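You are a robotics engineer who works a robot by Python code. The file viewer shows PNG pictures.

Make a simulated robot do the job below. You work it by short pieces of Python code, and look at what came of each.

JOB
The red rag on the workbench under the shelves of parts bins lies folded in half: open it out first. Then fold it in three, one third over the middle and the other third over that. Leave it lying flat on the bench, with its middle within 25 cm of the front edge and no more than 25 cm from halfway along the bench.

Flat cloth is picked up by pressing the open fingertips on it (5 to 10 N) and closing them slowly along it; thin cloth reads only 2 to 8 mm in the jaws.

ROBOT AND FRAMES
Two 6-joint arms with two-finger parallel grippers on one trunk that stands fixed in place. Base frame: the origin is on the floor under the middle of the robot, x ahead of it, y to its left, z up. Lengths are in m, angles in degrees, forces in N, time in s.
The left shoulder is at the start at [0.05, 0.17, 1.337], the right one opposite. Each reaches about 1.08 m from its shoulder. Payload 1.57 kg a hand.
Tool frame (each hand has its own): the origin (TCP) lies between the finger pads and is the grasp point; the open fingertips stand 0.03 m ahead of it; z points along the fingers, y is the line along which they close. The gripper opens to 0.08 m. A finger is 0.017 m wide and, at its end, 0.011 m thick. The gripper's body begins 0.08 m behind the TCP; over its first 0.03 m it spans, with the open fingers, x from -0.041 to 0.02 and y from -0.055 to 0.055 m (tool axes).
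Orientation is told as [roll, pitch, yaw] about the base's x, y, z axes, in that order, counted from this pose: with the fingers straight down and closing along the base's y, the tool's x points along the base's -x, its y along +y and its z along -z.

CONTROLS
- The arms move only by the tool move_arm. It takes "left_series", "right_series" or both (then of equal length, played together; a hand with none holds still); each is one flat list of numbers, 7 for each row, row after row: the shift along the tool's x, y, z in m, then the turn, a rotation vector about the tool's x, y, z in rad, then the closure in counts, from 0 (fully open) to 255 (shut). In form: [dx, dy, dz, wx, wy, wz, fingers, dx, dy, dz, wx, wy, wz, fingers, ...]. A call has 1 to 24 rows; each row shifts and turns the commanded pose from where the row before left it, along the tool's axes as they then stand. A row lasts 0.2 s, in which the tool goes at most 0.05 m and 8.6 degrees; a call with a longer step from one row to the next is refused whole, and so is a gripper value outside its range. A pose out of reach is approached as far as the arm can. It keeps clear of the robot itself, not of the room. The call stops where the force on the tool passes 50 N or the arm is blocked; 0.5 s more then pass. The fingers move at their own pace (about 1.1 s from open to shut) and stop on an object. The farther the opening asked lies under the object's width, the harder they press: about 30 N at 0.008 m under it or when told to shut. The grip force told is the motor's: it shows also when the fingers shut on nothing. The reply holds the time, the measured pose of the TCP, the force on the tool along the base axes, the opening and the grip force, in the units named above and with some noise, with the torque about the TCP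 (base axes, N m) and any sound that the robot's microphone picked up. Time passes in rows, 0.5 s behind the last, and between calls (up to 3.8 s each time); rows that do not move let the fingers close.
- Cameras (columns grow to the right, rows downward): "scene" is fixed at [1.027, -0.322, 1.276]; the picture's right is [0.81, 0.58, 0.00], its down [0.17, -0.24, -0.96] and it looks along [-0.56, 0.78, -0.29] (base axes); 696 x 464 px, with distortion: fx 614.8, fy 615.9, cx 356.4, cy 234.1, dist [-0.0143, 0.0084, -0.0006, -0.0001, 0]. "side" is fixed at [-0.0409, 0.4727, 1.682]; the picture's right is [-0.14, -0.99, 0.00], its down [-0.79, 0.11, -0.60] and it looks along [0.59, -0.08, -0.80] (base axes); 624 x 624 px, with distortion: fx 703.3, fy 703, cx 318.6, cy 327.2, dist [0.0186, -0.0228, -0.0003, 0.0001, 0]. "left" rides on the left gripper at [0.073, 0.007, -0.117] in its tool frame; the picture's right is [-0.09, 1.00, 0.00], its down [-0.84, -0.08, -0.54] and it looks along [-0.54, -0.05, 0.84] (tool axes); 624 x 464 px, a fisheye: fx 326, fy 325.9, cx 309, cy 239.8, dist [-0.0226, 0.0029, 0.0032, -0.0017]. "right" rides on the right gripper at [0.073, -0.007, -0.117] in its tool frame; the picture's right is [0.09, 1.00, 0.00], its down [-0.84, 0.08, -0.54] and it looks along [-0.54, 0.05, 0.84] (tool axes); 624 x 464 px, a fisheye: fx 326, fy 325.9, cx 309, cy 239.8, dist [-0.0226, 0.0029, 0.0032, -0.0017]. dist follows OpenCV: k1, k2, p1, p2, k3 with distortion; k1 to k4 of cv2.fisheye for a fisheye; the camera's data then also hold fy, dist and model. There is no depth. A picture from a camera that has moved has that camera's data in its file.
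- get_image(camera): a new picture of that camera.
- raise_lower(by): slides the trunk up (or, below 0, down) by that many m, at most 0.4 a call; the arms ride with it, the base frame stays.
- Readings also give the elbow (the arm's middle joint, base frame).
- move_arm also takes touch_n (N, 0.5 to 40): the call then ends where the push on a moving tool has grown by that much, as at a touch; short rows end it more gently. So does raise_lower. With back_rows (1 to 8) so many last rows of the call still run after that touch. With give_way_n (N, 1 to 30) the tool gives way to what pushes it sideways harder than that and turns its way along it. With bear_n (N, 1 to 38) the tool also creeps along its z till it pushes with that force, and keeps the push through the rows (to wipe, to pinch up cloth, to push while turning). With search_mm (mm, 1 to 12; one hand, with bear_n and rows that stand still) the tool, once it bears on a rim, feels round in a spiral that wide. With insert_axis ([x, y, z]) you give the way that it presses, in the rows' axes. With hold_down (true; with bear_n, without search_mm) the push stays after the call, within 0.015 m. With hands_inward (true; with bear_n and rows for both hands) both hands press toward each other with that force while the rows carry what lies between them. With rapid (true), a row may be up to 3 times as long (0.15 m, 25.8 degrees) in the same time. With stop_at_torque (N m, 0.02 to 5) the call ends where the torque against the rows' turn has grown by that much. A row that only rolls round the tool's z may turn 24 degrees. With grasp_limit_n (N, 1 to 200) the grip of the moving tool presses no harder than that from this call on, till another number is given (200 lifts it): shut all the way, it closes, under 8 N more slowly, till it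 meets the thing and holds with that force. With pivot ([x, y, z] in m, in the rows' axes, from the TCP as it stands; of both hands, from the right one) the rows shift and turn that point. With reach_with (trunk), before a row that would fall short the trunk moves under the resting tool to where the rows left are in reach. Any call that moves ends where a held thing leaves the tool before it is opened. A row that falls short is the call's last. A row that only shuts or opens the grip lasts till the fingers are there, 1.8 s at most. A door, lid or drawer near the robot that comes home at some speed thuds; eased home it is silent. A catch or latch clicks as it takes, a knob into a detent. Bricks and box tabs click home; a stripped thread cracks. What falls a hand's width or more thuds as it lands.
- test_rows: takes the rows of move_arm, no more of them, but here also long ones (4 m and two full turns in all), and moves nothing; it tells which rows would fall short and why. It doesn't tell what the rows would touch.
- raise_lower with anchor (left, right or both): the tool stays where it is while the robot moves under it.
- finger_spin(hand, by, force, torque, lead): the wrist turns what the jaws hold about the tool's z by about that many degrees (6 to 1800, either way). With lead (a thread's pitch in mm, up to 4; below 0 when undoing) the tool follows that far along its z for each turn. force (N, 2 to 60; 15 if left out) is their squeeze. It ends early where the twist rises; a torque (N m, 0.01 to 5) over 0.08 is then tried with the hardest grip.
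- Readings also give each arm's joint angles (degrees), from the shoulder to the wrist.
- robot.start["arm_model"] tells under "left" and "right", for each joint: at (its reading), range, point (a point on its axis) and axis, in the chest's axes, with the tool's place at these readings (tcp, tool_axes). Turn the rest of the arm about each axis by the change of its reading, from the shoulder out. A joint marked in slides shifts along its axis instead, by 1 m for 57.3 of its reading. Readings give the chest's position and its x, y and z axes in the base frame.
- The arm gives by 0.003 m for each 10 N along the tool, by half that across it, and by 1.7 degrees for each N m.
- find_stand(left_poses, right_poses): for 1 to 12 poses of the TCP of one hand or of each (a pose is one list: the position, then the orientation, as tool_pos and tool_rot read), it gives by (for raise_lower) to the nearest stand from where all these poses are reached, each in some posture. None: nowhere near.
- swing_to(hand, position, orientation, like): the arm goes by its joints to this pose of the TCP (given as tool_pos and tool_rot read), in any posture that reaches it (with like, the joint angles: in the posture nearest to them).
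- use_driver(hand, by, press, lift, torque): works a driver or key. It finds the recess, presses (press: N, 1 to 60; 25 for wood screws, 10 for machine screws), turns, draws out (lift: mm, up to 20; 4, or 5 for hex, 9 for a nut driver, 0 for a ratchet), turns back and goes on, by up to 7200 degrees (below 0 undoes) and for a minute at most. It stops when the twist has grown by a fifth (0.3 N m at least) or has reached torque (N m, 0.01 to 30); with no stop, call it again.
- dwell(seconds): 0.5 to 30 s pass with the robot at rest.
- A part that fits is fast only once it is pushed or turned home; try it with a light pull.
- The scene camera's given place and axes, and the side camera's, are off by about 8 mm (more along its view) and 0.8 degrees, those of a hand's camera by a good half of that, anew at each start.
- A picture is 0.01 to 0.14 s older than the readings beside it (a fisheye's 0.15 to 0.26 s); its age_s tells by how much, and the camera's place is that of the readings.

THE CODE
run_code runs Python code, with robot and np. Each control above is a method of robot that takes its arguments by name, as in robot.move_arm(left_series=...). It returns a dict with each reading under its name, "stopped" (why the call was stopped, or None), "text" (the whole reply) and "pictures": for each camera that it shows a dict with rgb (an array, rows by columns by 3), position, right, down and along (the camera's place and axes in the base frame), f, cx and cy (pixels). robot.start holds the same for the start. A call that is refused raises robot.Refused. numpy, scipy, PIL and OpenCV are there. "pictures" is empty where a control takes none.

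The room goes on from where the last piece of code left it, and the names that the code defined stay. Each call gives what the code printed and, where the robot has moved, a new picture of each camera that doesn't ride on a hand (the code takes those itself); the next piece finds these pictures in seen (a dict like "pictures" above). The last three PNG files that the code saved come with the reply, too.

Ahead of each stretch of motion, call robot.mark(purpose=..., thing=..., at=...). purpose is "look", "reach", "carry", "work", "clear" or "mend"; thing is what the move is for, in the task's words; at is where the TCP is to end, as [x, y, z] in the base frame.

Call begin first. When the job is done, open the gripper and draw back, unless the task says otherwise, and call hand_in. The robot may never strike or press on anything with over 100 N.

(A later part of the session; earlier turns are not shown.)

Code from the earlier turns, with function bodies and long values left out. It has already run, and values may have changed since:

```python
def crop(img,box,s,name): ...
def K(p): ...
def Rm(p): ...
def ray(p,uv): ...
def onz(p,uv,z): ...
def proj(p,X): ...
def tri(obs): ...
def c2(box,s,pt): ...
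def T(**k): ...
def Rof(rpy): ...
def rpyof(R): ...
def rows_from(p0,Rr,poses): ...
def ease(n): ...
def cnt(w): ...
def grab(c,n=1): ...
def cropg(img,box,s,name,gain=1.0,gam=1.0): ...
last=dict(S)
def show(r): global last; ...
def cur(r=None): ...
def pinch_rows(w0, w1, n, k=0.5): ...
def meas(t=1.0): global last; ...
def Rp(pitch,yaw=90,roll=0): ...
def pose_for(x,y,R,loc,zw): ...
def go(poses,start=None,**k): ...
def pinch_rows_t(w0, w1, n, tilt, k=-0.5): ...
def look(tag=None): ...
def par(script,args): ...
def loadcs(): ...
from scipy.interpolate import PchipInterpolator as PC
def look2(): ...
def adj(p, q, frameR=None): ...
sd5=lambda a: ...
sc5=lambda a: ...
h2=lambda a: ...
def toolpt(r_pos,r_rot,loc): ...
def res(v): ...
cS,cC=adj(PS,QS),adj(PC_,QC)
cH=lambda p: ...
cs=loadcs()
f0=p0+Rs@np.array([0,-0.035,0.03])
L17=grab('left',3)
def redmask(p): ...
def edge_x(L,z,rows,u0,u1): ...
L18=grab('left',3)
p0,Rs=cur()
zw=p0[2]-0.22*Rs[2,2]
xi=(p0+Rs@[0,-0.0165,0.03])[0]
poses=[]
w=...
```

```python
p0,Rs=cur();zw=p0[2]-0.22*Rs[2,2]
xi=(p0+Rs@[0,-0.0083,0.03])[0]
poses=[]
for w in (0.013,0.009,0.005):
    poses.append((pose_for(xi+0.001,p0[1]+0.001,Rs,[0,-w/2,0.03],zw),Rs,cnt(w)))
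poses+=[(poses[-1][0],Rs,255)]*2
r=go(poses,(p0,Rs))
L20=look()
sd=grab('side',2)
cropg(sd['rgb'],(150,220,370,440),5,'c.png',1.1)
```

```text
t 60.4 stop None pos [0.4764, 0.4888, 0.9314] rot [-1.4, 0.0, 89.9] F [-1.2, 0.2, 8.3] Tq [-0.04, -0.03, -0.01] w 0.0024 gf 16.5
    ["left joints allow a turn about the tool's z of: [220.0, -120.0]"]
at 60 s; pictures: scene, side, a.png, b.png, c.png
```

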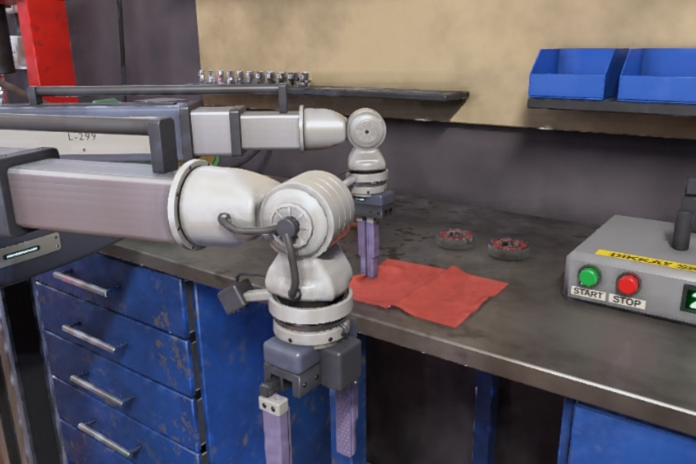

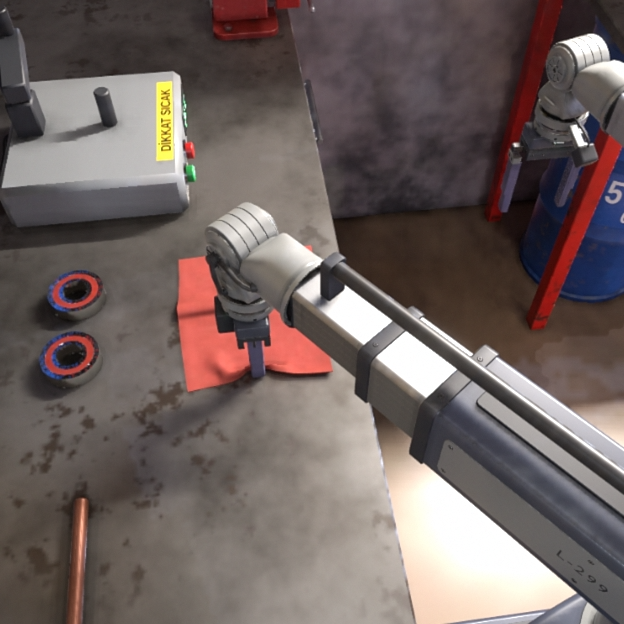

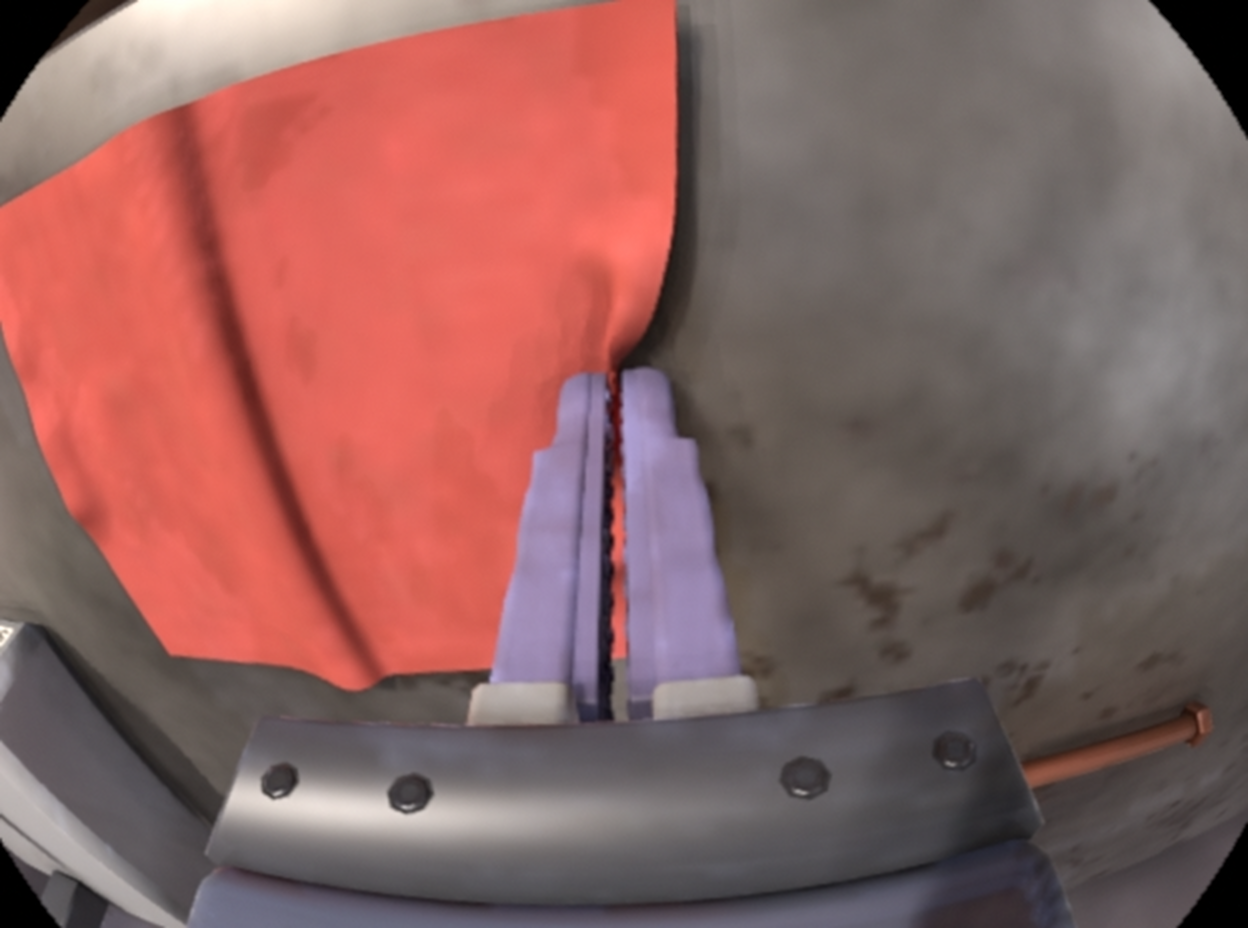

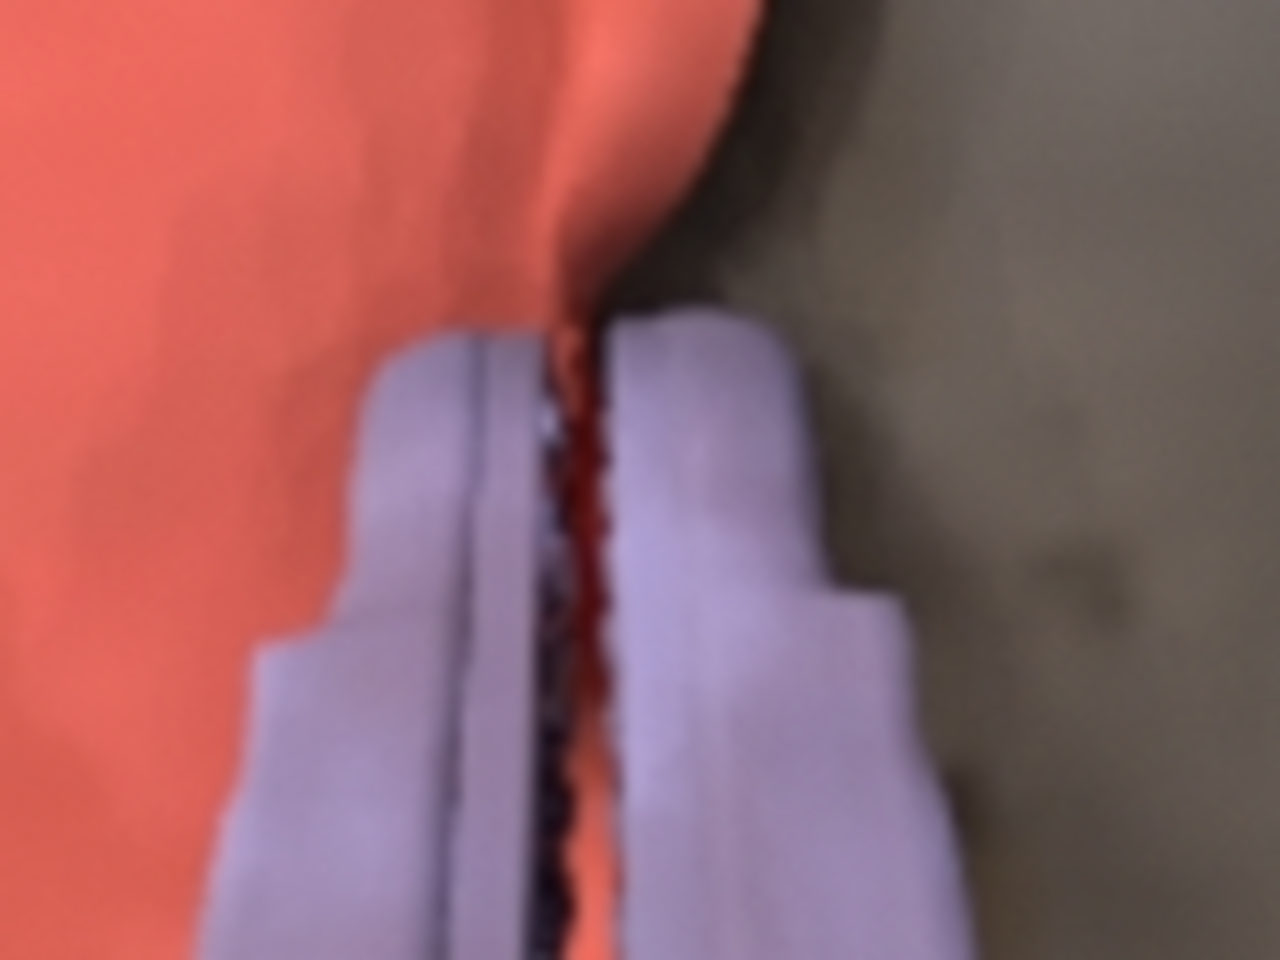

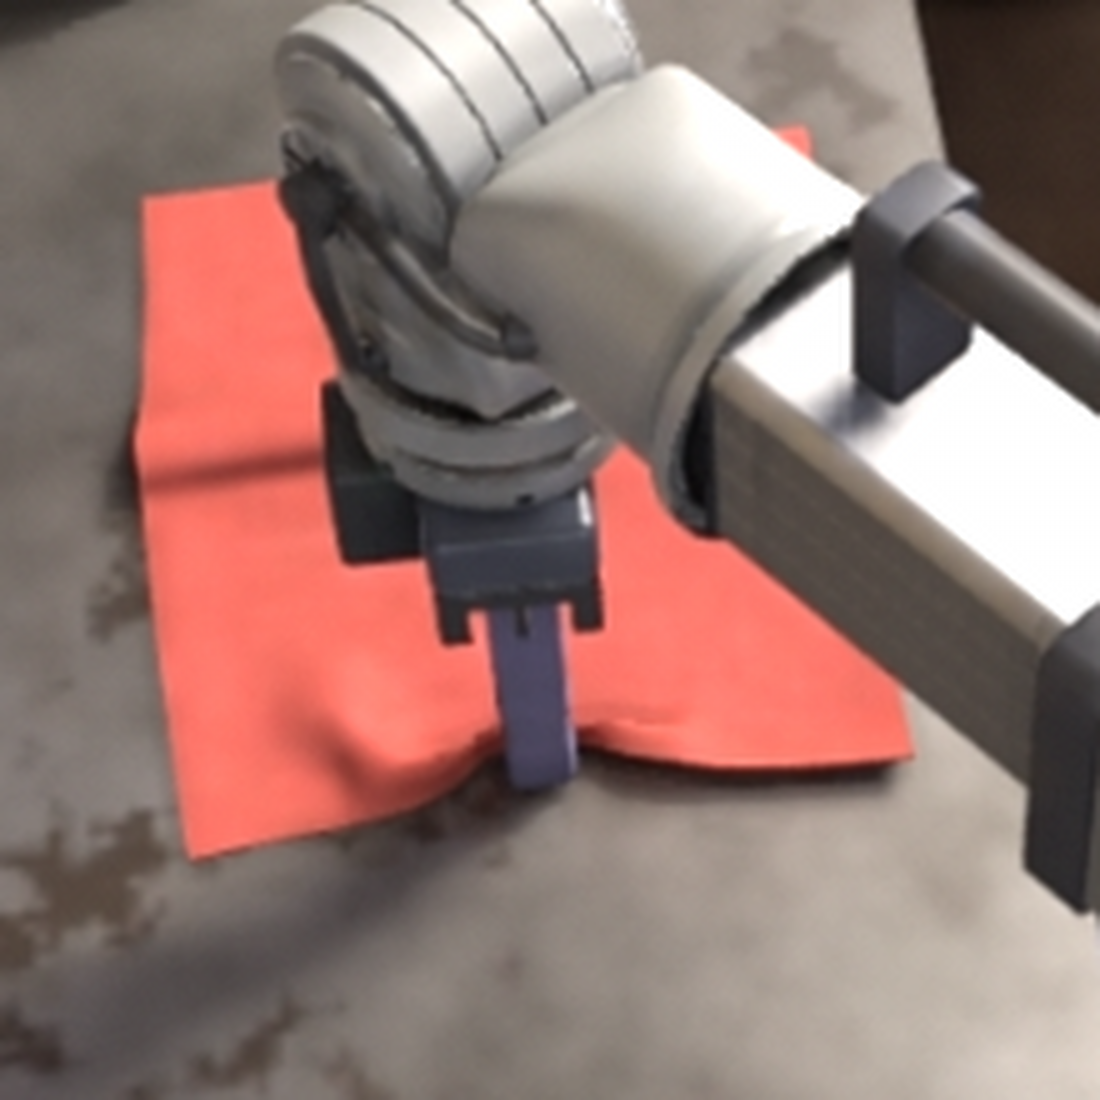

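```python
robot.mark(purpose='work',thing='fold the near third of the red rag over the middle',at=[0.597,0.489,0.955])
r=show(robot.raise_lower(by=0.007))
p0,Rs=cur();zw=p0[2]-0.22*Rs[2,2];tip=p0+0.03*Rs[:,2];print(tip)
XE=0.585;Sx=XE-tip[0]
fx=PC([0,0.25,0.45,0.65,0.82,1],[0,0.08,0.25,0.5,0.75,1]);ft=PC([0,0.25,0.45,0.65,1],[-1.4,15,23.5,25,25])
ts=np.arange(1,19)/18
poses=[]
for t in ts:
    R=Rp(float(ft(t)));poses.append((pose_for(tip[0]+Sx*float(fx(t)),0.489,R,[0,0,0.03],zw),R,255))
rr=robot.test_rows(left_series=rows_from(p0,Rs,poses));print(rr['text'])
if 'every row is in reach' in rr['text']:
    r=go(poses[:13],(p0,Rs))
L21,sd,sc=look2()
```

```text
t 61.1 stop None pos [0.4786, 0.4899, 0.9372] rot [-1.4, 0.0, 89.9] F [-0.3, -0.6, -0.1] Tq [-0.01, 0.0, 0.0] w 0.0022 gf 16.3
[0.4793 0.4899 0.9072]
every row is in reach
t 64.1 stop None pos [0.5558, 0.4886, 0.9585] rot [25.2, -0.2, 89.8] F [0.3, -0.2, -0.7] Tq [-0.01, -0.01, 0.01] w 0.0022 gf 16.8
    ["left joints allow a turn about the tool's z of: [230.0, -110.0]"]
at 64 s; pictures: scene, side, a.png, b.png, c.png
```

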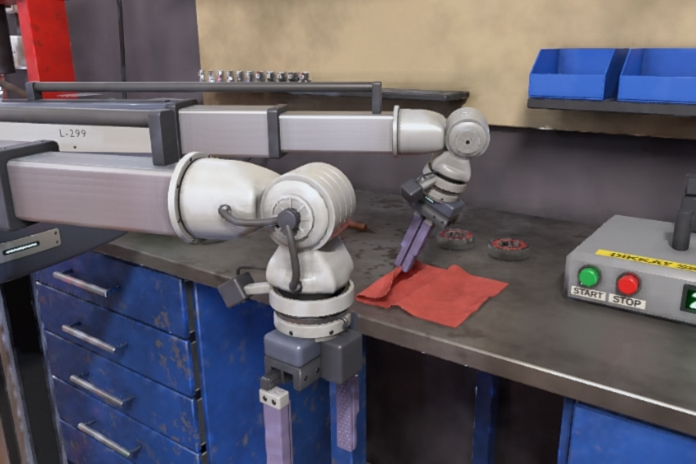

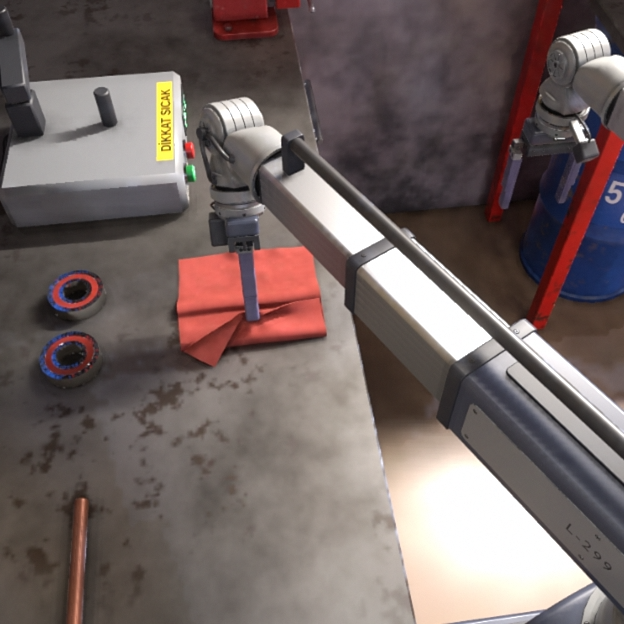

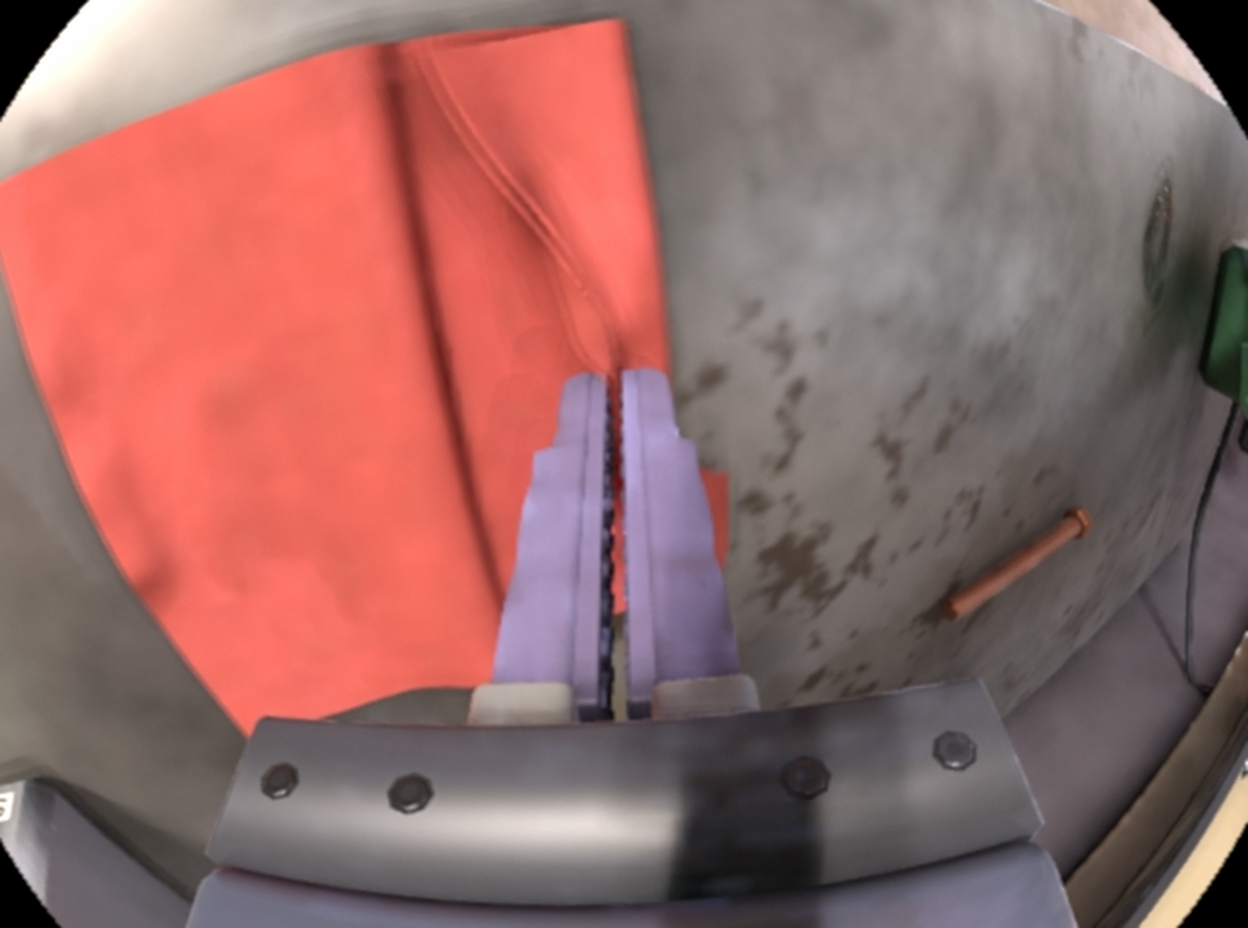

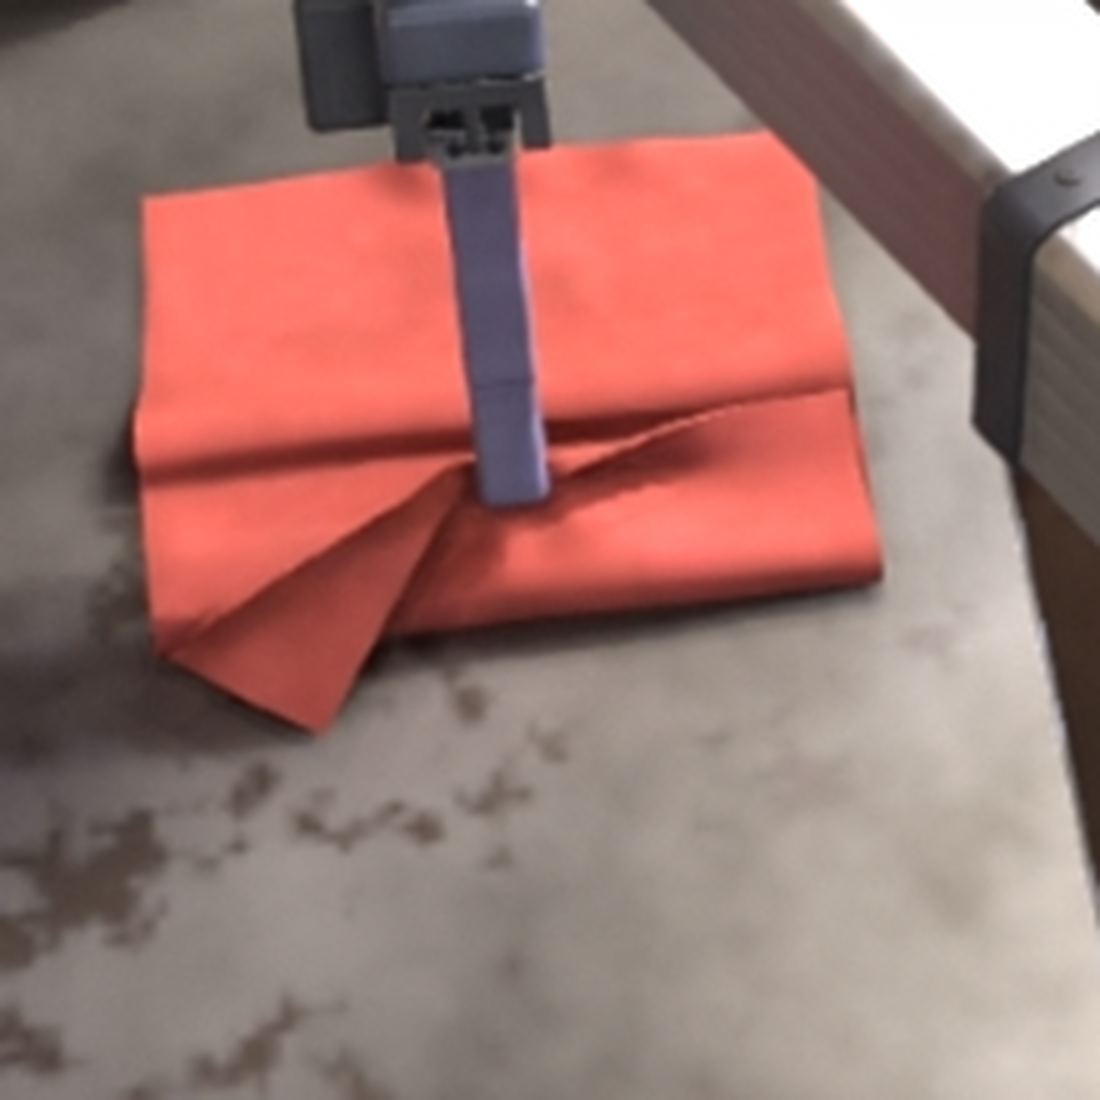

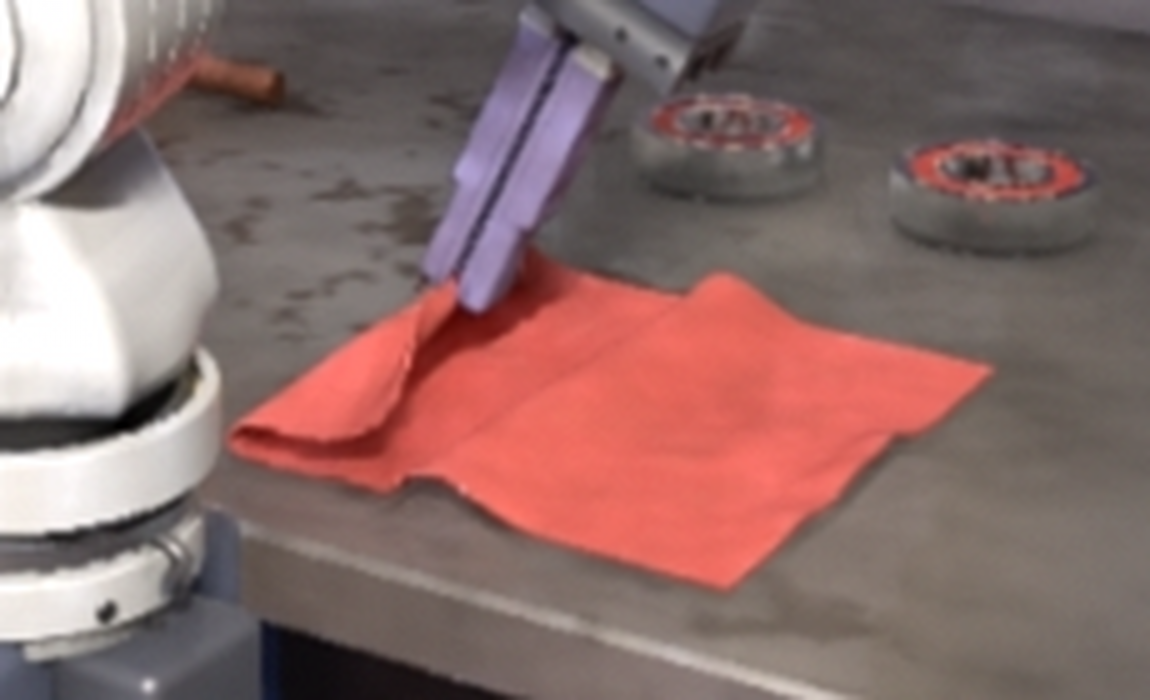

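```python
r=go(poses[13:],(poses[12][0],poses[12][1]))
L22,sd,sc=look2()
```

```text
t 65.8 stop None pos [0.5975, 0.4902, 0.9581] rot [25.2, -0.2, 89.8] F [0.4, 0.5, -0.4] Tq [0.04, -0.02, -0.01] w 0.0022 gf 16.2
    ["left joints allow a turn about the tool's z of: [230.0, -110.0]"]
at 67 s; pictures: scene, side, a.png, b.png, c.png
```

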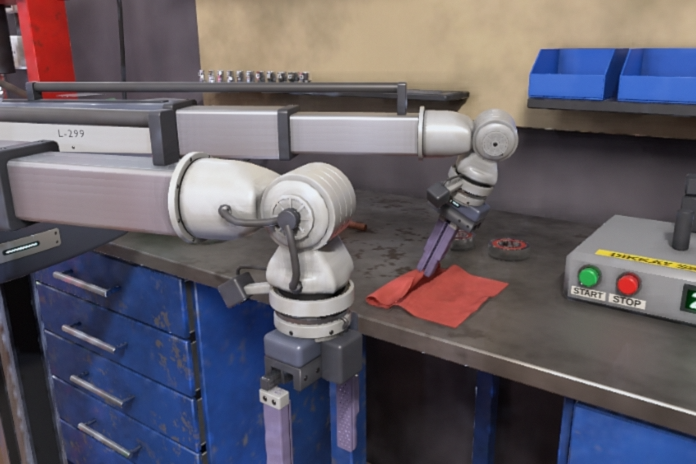

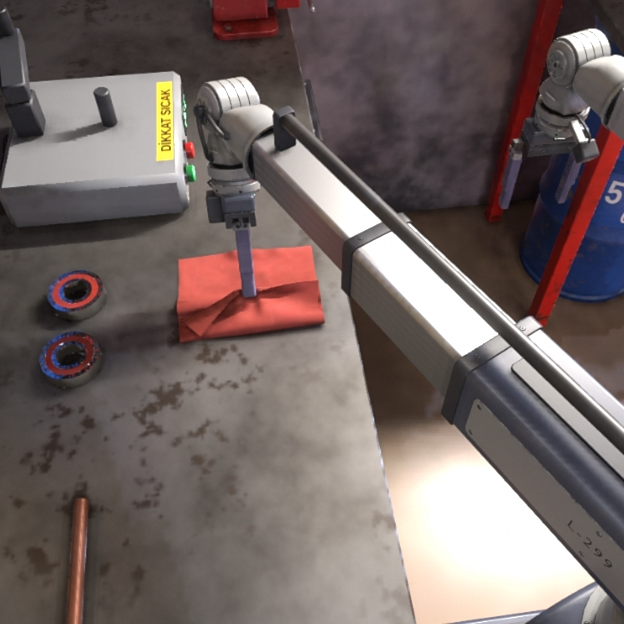

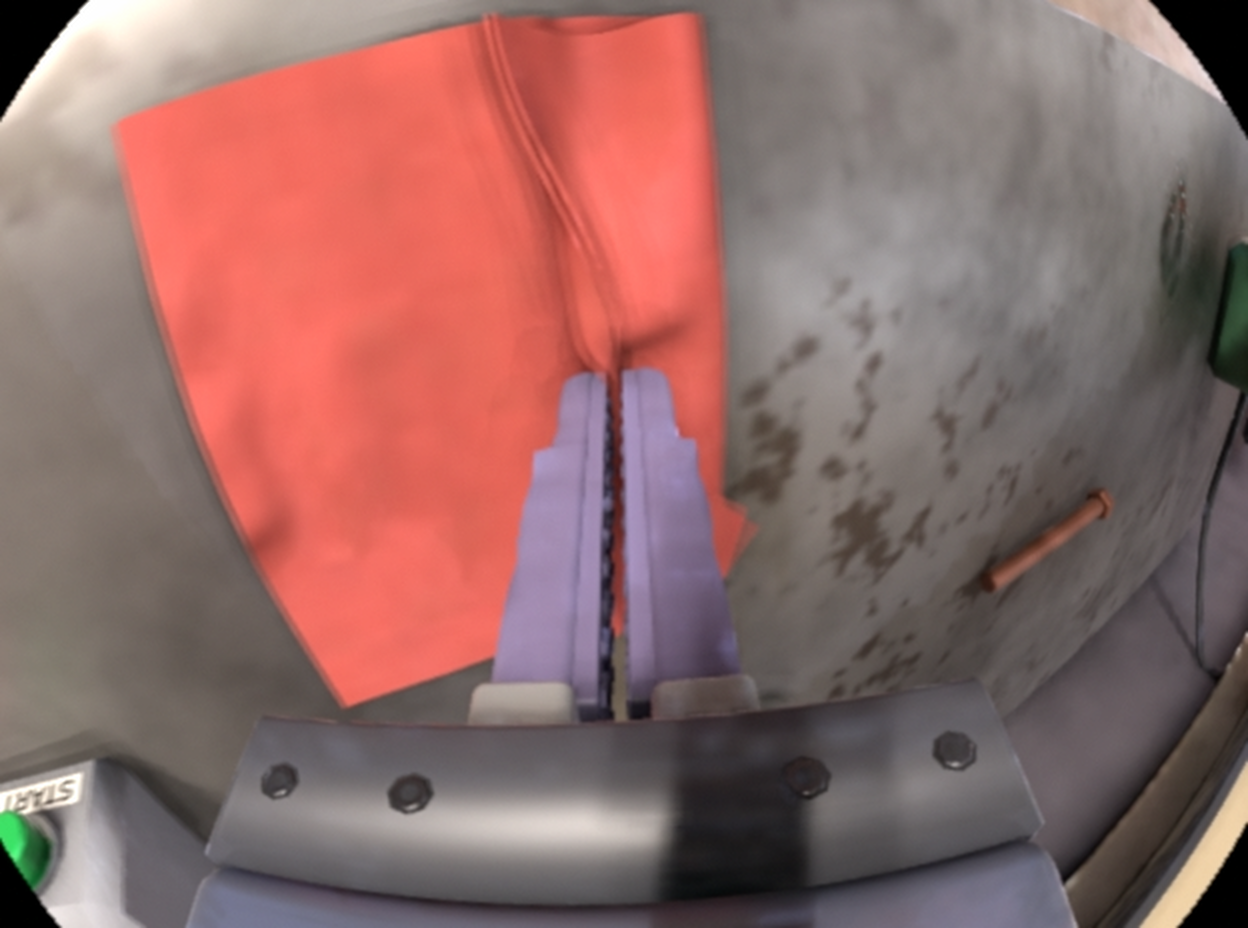

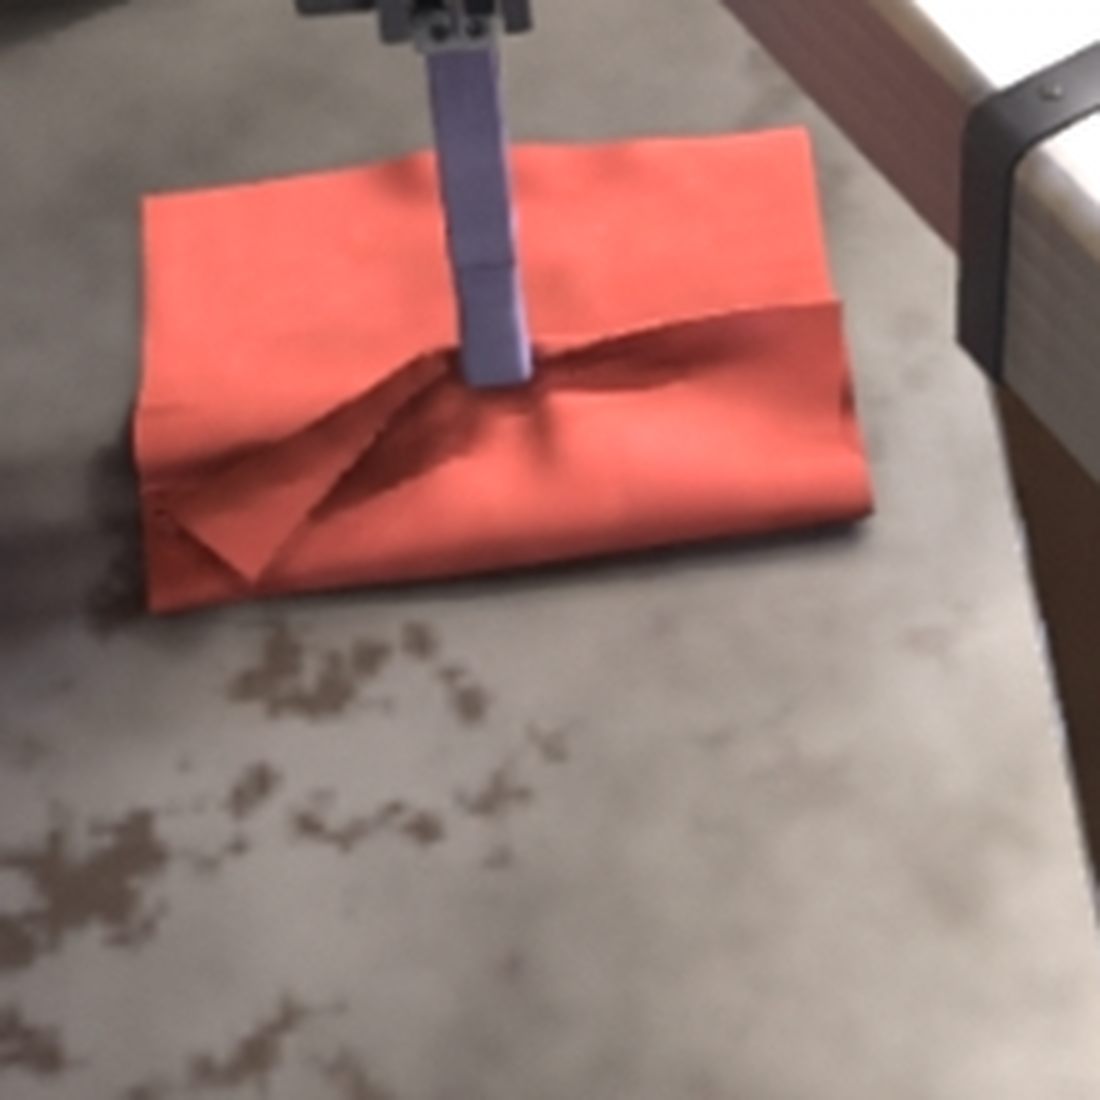

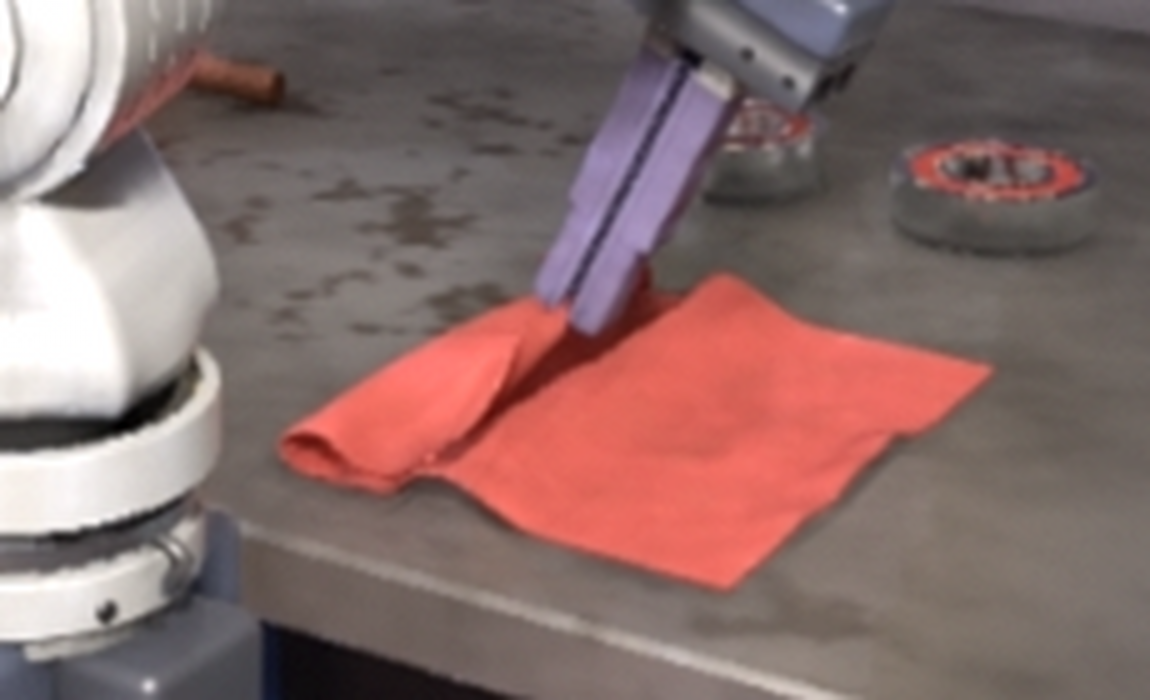

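```python
H=cH(L22)
print('front nose',tri([(cS,sd5((873,514))),(cC,sc5((280,447))),(H,h2((703,14)))]))
print('front corner',tri([(cS,sd5((838,301))),(H,h2((490,17)))]))
print('back corner',tri([(cS,sd5((255,583))),(H,h2((757,525)))]))
print('back nose',onz(cS,[sd5((150,612))],0.906))
print('far corners',onz(cS,[sd5((143,198)),sd5((806,127))],0.9))
print('ridge back',tri([(cS,sd5((135,440))),(cC,sc5((722,273)))]))
print('ridge front',onz(cC,[sc5((425,476)),sc5((392,492))],0.905),onz(cC,[sc5((392,492))],0.9))
sd=grab('side',5);cropg(sd['rgb'],(170,270,270,350),12,'a.png',1.2,0.8)
cropg(L22['rgb'],(290,160,420,340),6,'b.png',1.1)
```

```text
front nose (array([0.5372, 0.3927, 0.9066]), [array([ 0.2, -0.1]), array([-0.6, -0.4]), array([-1.7,  1.2])])
front corner (array([0.5999, 0.3933, 0.9238]), [array([ 0.2, -0.1]), array([0.1, 0.6])])
back corner (array([0.5309, 0.5603, 0.9165]), [array([0.4, 0.2]), array([-0.1,  0.9])])
back nose [[0.5338 0.5905 0.906 ]]
far corners [[0.6908 0.5898 0.9   ]
 [0.6897 0.391  0.9   ]]
ridge back (array([0.588 , 0.5919, 0.9126]), [array([0.2, 0.2]), array([ 0.2, -0.1])])
ridge front [[0.585  0.4014 0.905 ]
 [0.5831 0.386  0.905 ]] [[0.5771 0.3954 0.9   ]]
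at 67 s; pictures: a.png, b.png
```

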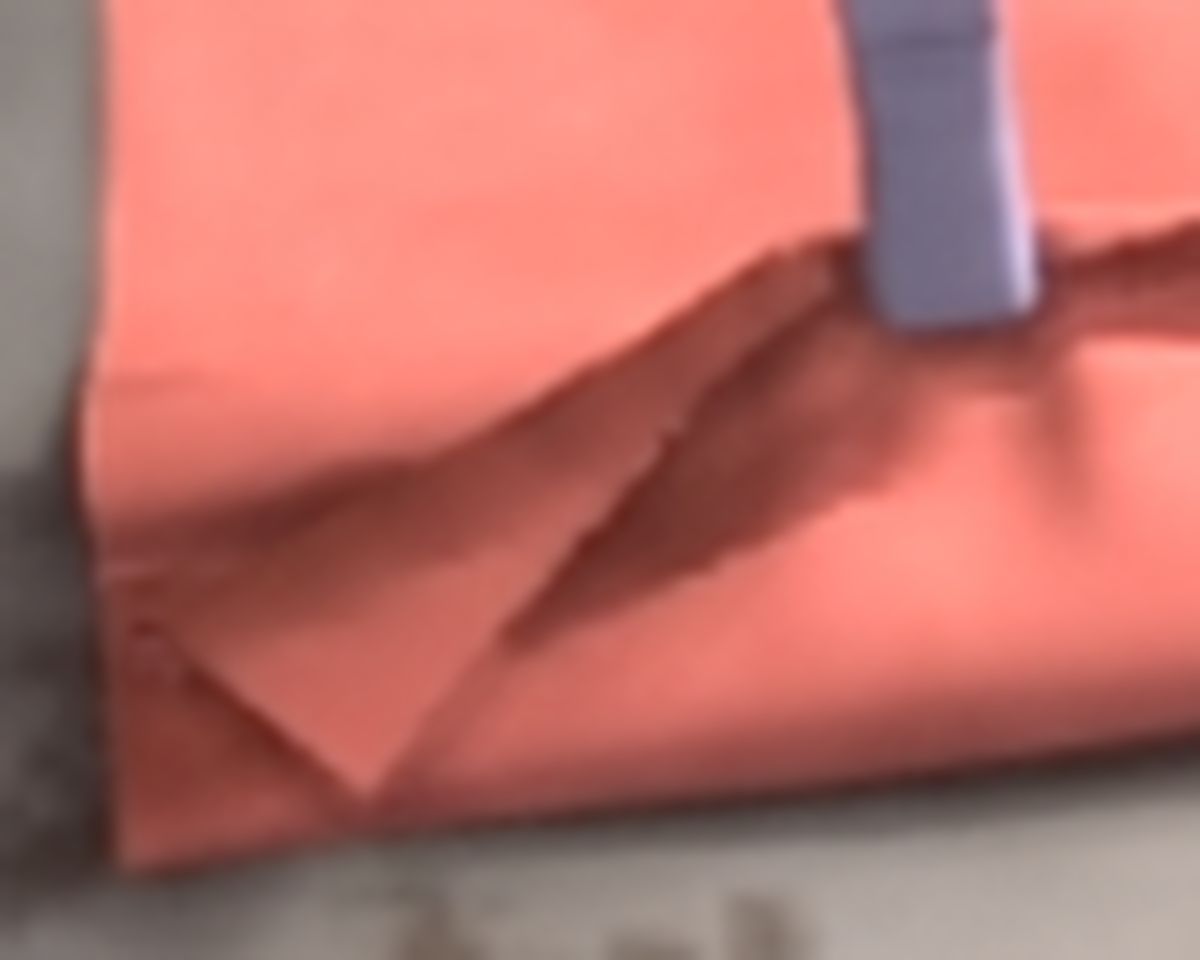

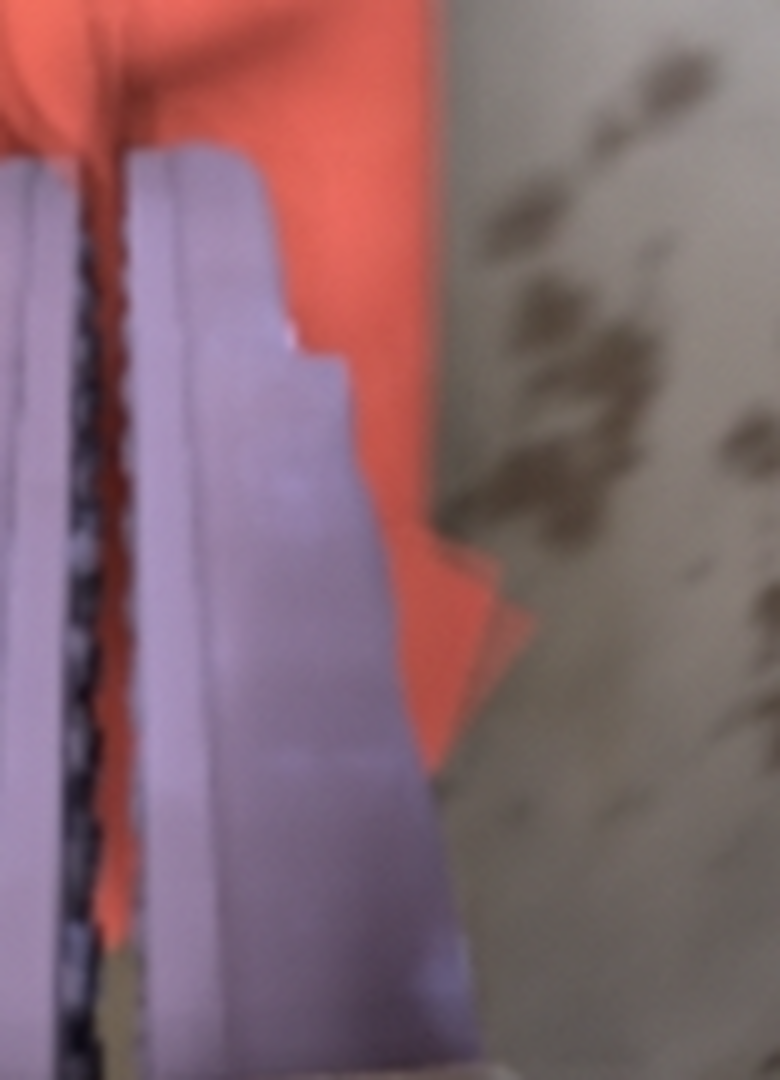

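```python
open('j11.py','w').write(r'''
from fl import *
def path2(a,b):
    a=np.array(a,float);b=np.array(b,float)
    def fn(t):
        q=a+(b-a)*t;return (q[:3],cs.Rot.from_euler('z',q[5],degrees=True).as_matrix()@cs.HR(q[3],90,q[6]),q[4])
    return fn
def pl(c,keys,T=0.35):
    for a,b in zip(keys[:-1],keys[1:]): c.run(T,path2(a,b))
out=[]
for m,nc in eval(sys.argv[1]):
    c0=new(m);jj,x0=cs.pleat(c0,nc,0.3);c0.run(0.1)
    h=(np.array([x0,0,0.003]),cs.HR(0),0.008);c0.grasp(h,jj);xe=0.155-x0
    S=xe-x0;z=lambda t:0.003+0.25*(1-np.cos(np.radians(t)))
    keys=[[x0,0,0.003,0,.008]]+[[x0+S*a,0,z(t*25)+0.004,t*25,.008] for a,t in [(0,0),(.08,.6),(.25,.95),(.5,1),(.75,1),(1,1)]]
    play(c0,keys,90);k=keys[-1]+[0,0]
    for name,ks in [('plain',[k]),('low',[k,[xe,0,0.014,25,.008,0,0]]),('yaw',[k,[xe,0,0.03,25,.008,-35,0],[xe,0,0.02,25,.008,-35,0]]),('roll',[k,[xe,0,0.03,25,.008,0,25]]),('over',[k,[xe+0.03,0,0.02,25,.008,0,0],[xe,0,0.02,25,.008,0,0]])]:
        c=copy.deepcopy(c0);pl(c,ks);x2=c.x.copy();c.held=None;e=list(ks[-1]);e2=list(e);e2[4]=0.024;e2[0]+=0.008;e2[2]+=0.003;e3=list(e2);e3[0]+=0.03;e3[2]+=0.01
        pl(c,[e,e2,e3]);c.run(0.3);print(m,nc,name,rep(c))
        out+=[cs.draw(c,x2,'obl',**kw),cs.draw(c,None,'top',**kw)]
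pickle.dump(out,open(sys.argv[2],'wb'))
''')
res_=par('j11.py',['[(1,3)]','[(4,3)]'])
cs.sheet(sum([res_[0][2*i:2*i+2]+res_[1][2*i:2*i+2] for i in range(5)],[]),4,'a.png')
```

```text
1 3 plain [ 97 112 125  82  82 238  33]
1 3 low [158 158 158  82  82 238  13]
1 3 yaw [ 84 119 160  82  89 238  21]
1 3 roll [ 88 116 152  83  84 238  20]
1 3 over [114 117 114  97  97 238  16]
 
4 3 plain [164 164 164  87  87 238  11]
4 3 low [106 119 106  83  83 238  23]
4 3 yaw [158 165 174  81  89 238  10]
4 3 roll [100 121 116  84  89 238  18]
4 3 over [121 124 119  99  97 238  16]
at 67 s; pictures: a.png
```

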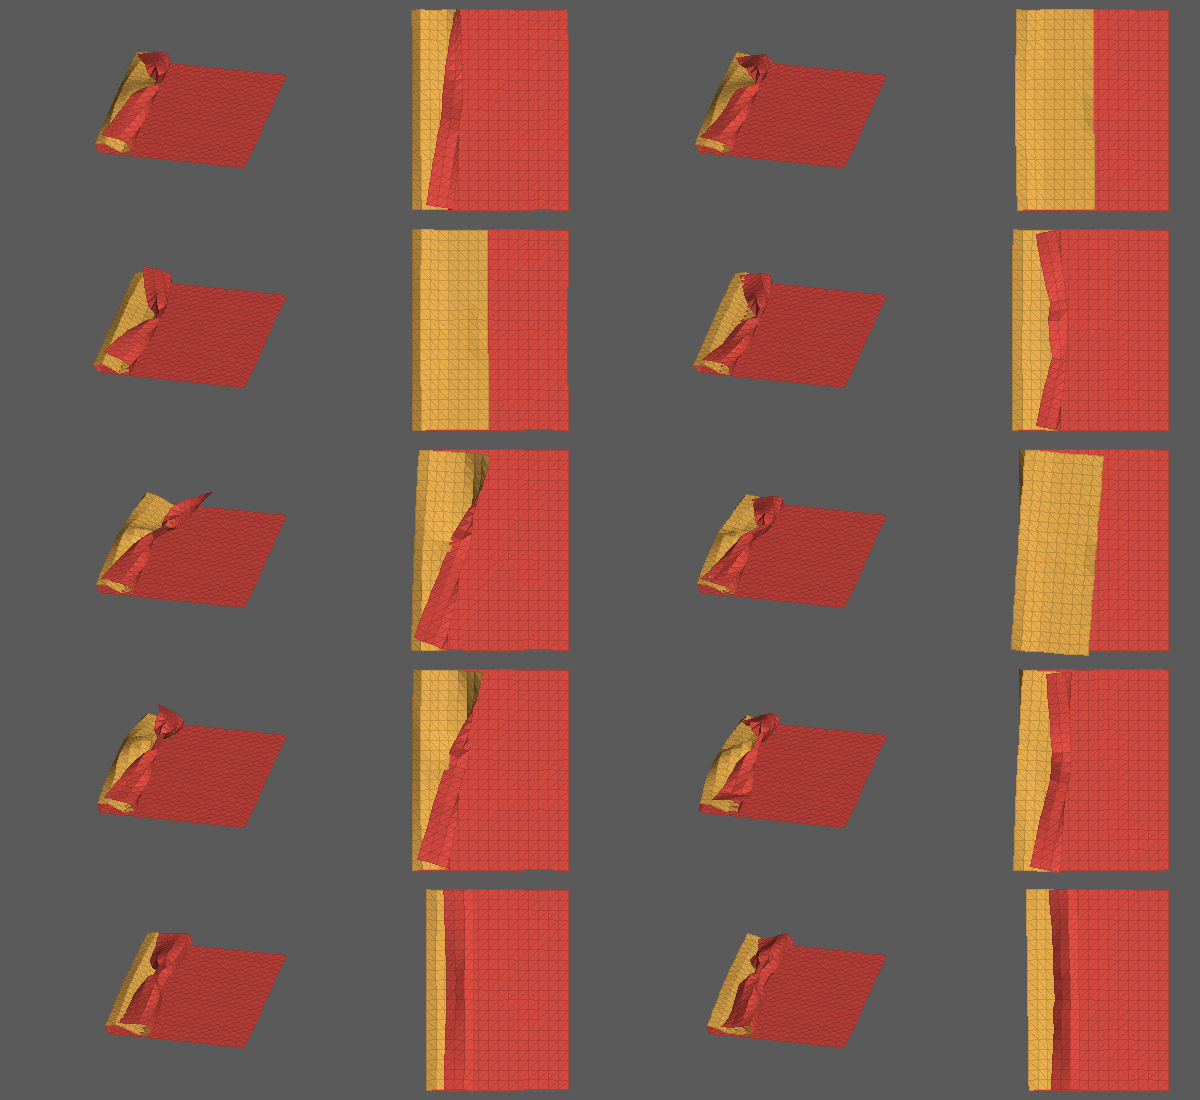

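```python
robot.mark(purpose='work',thing='turn the trailing corner of the red rag over',at=[0.596,0.482,0.951])
r=show(robot.raise_lower(by=-0.007))
p0,Rs=cur();zw=p0[2]-0.22*Rs[2,2];tip=p0+0.03*Rs[:,2];print(tip)
poses=[]
for s in ease(7):
    R=Rof([25.2,0,89.8-33*s]);poses.append((pose_for(tip[0],tip[1],R,[0,0,0.03],zw),R,255))
r=go(poses,(p0,Rs))
def look2(n=1):
    grab('left',1);L=grab('left',2)
    cropg(L['rgb'],(0,0,624,464),2,'a.png',1.1)
    sd=grab('side',2);cropg(sd['rgb'],(150,220,370,440),5,'b.png',1.1)
    sc=grab('scene',2);cropg(sc['rgb'],(310,210,540,350),5,'c.png',1.3)
    return L,sd,sc
L23,sd,sc=look2()
```

```text
t 67.2 stop None pos [0.5967, 0.4883, 0.95] rot [24.9, -0.1, 89.8] F [0.5, -0.1, -0.8] Tq [0.0, 0.01, -0.01] w 0.0022 gf 15.9
[0.5841 0.4884 0.9228]
t 69.0 stop None pos [0.5959, 0.483, 0.9517] rot [25.5, 0.3, 57.0] F [0.6, 0.0, 0.1] Tq [0.03, -0.01, 0.02] w 0.0019 gf 16.2
    ["left joints allow a turn about the tool's z of: [200.0, -140.0]"]
at 69 s; pictures: scene, side, a.png, b.png, c.png
```

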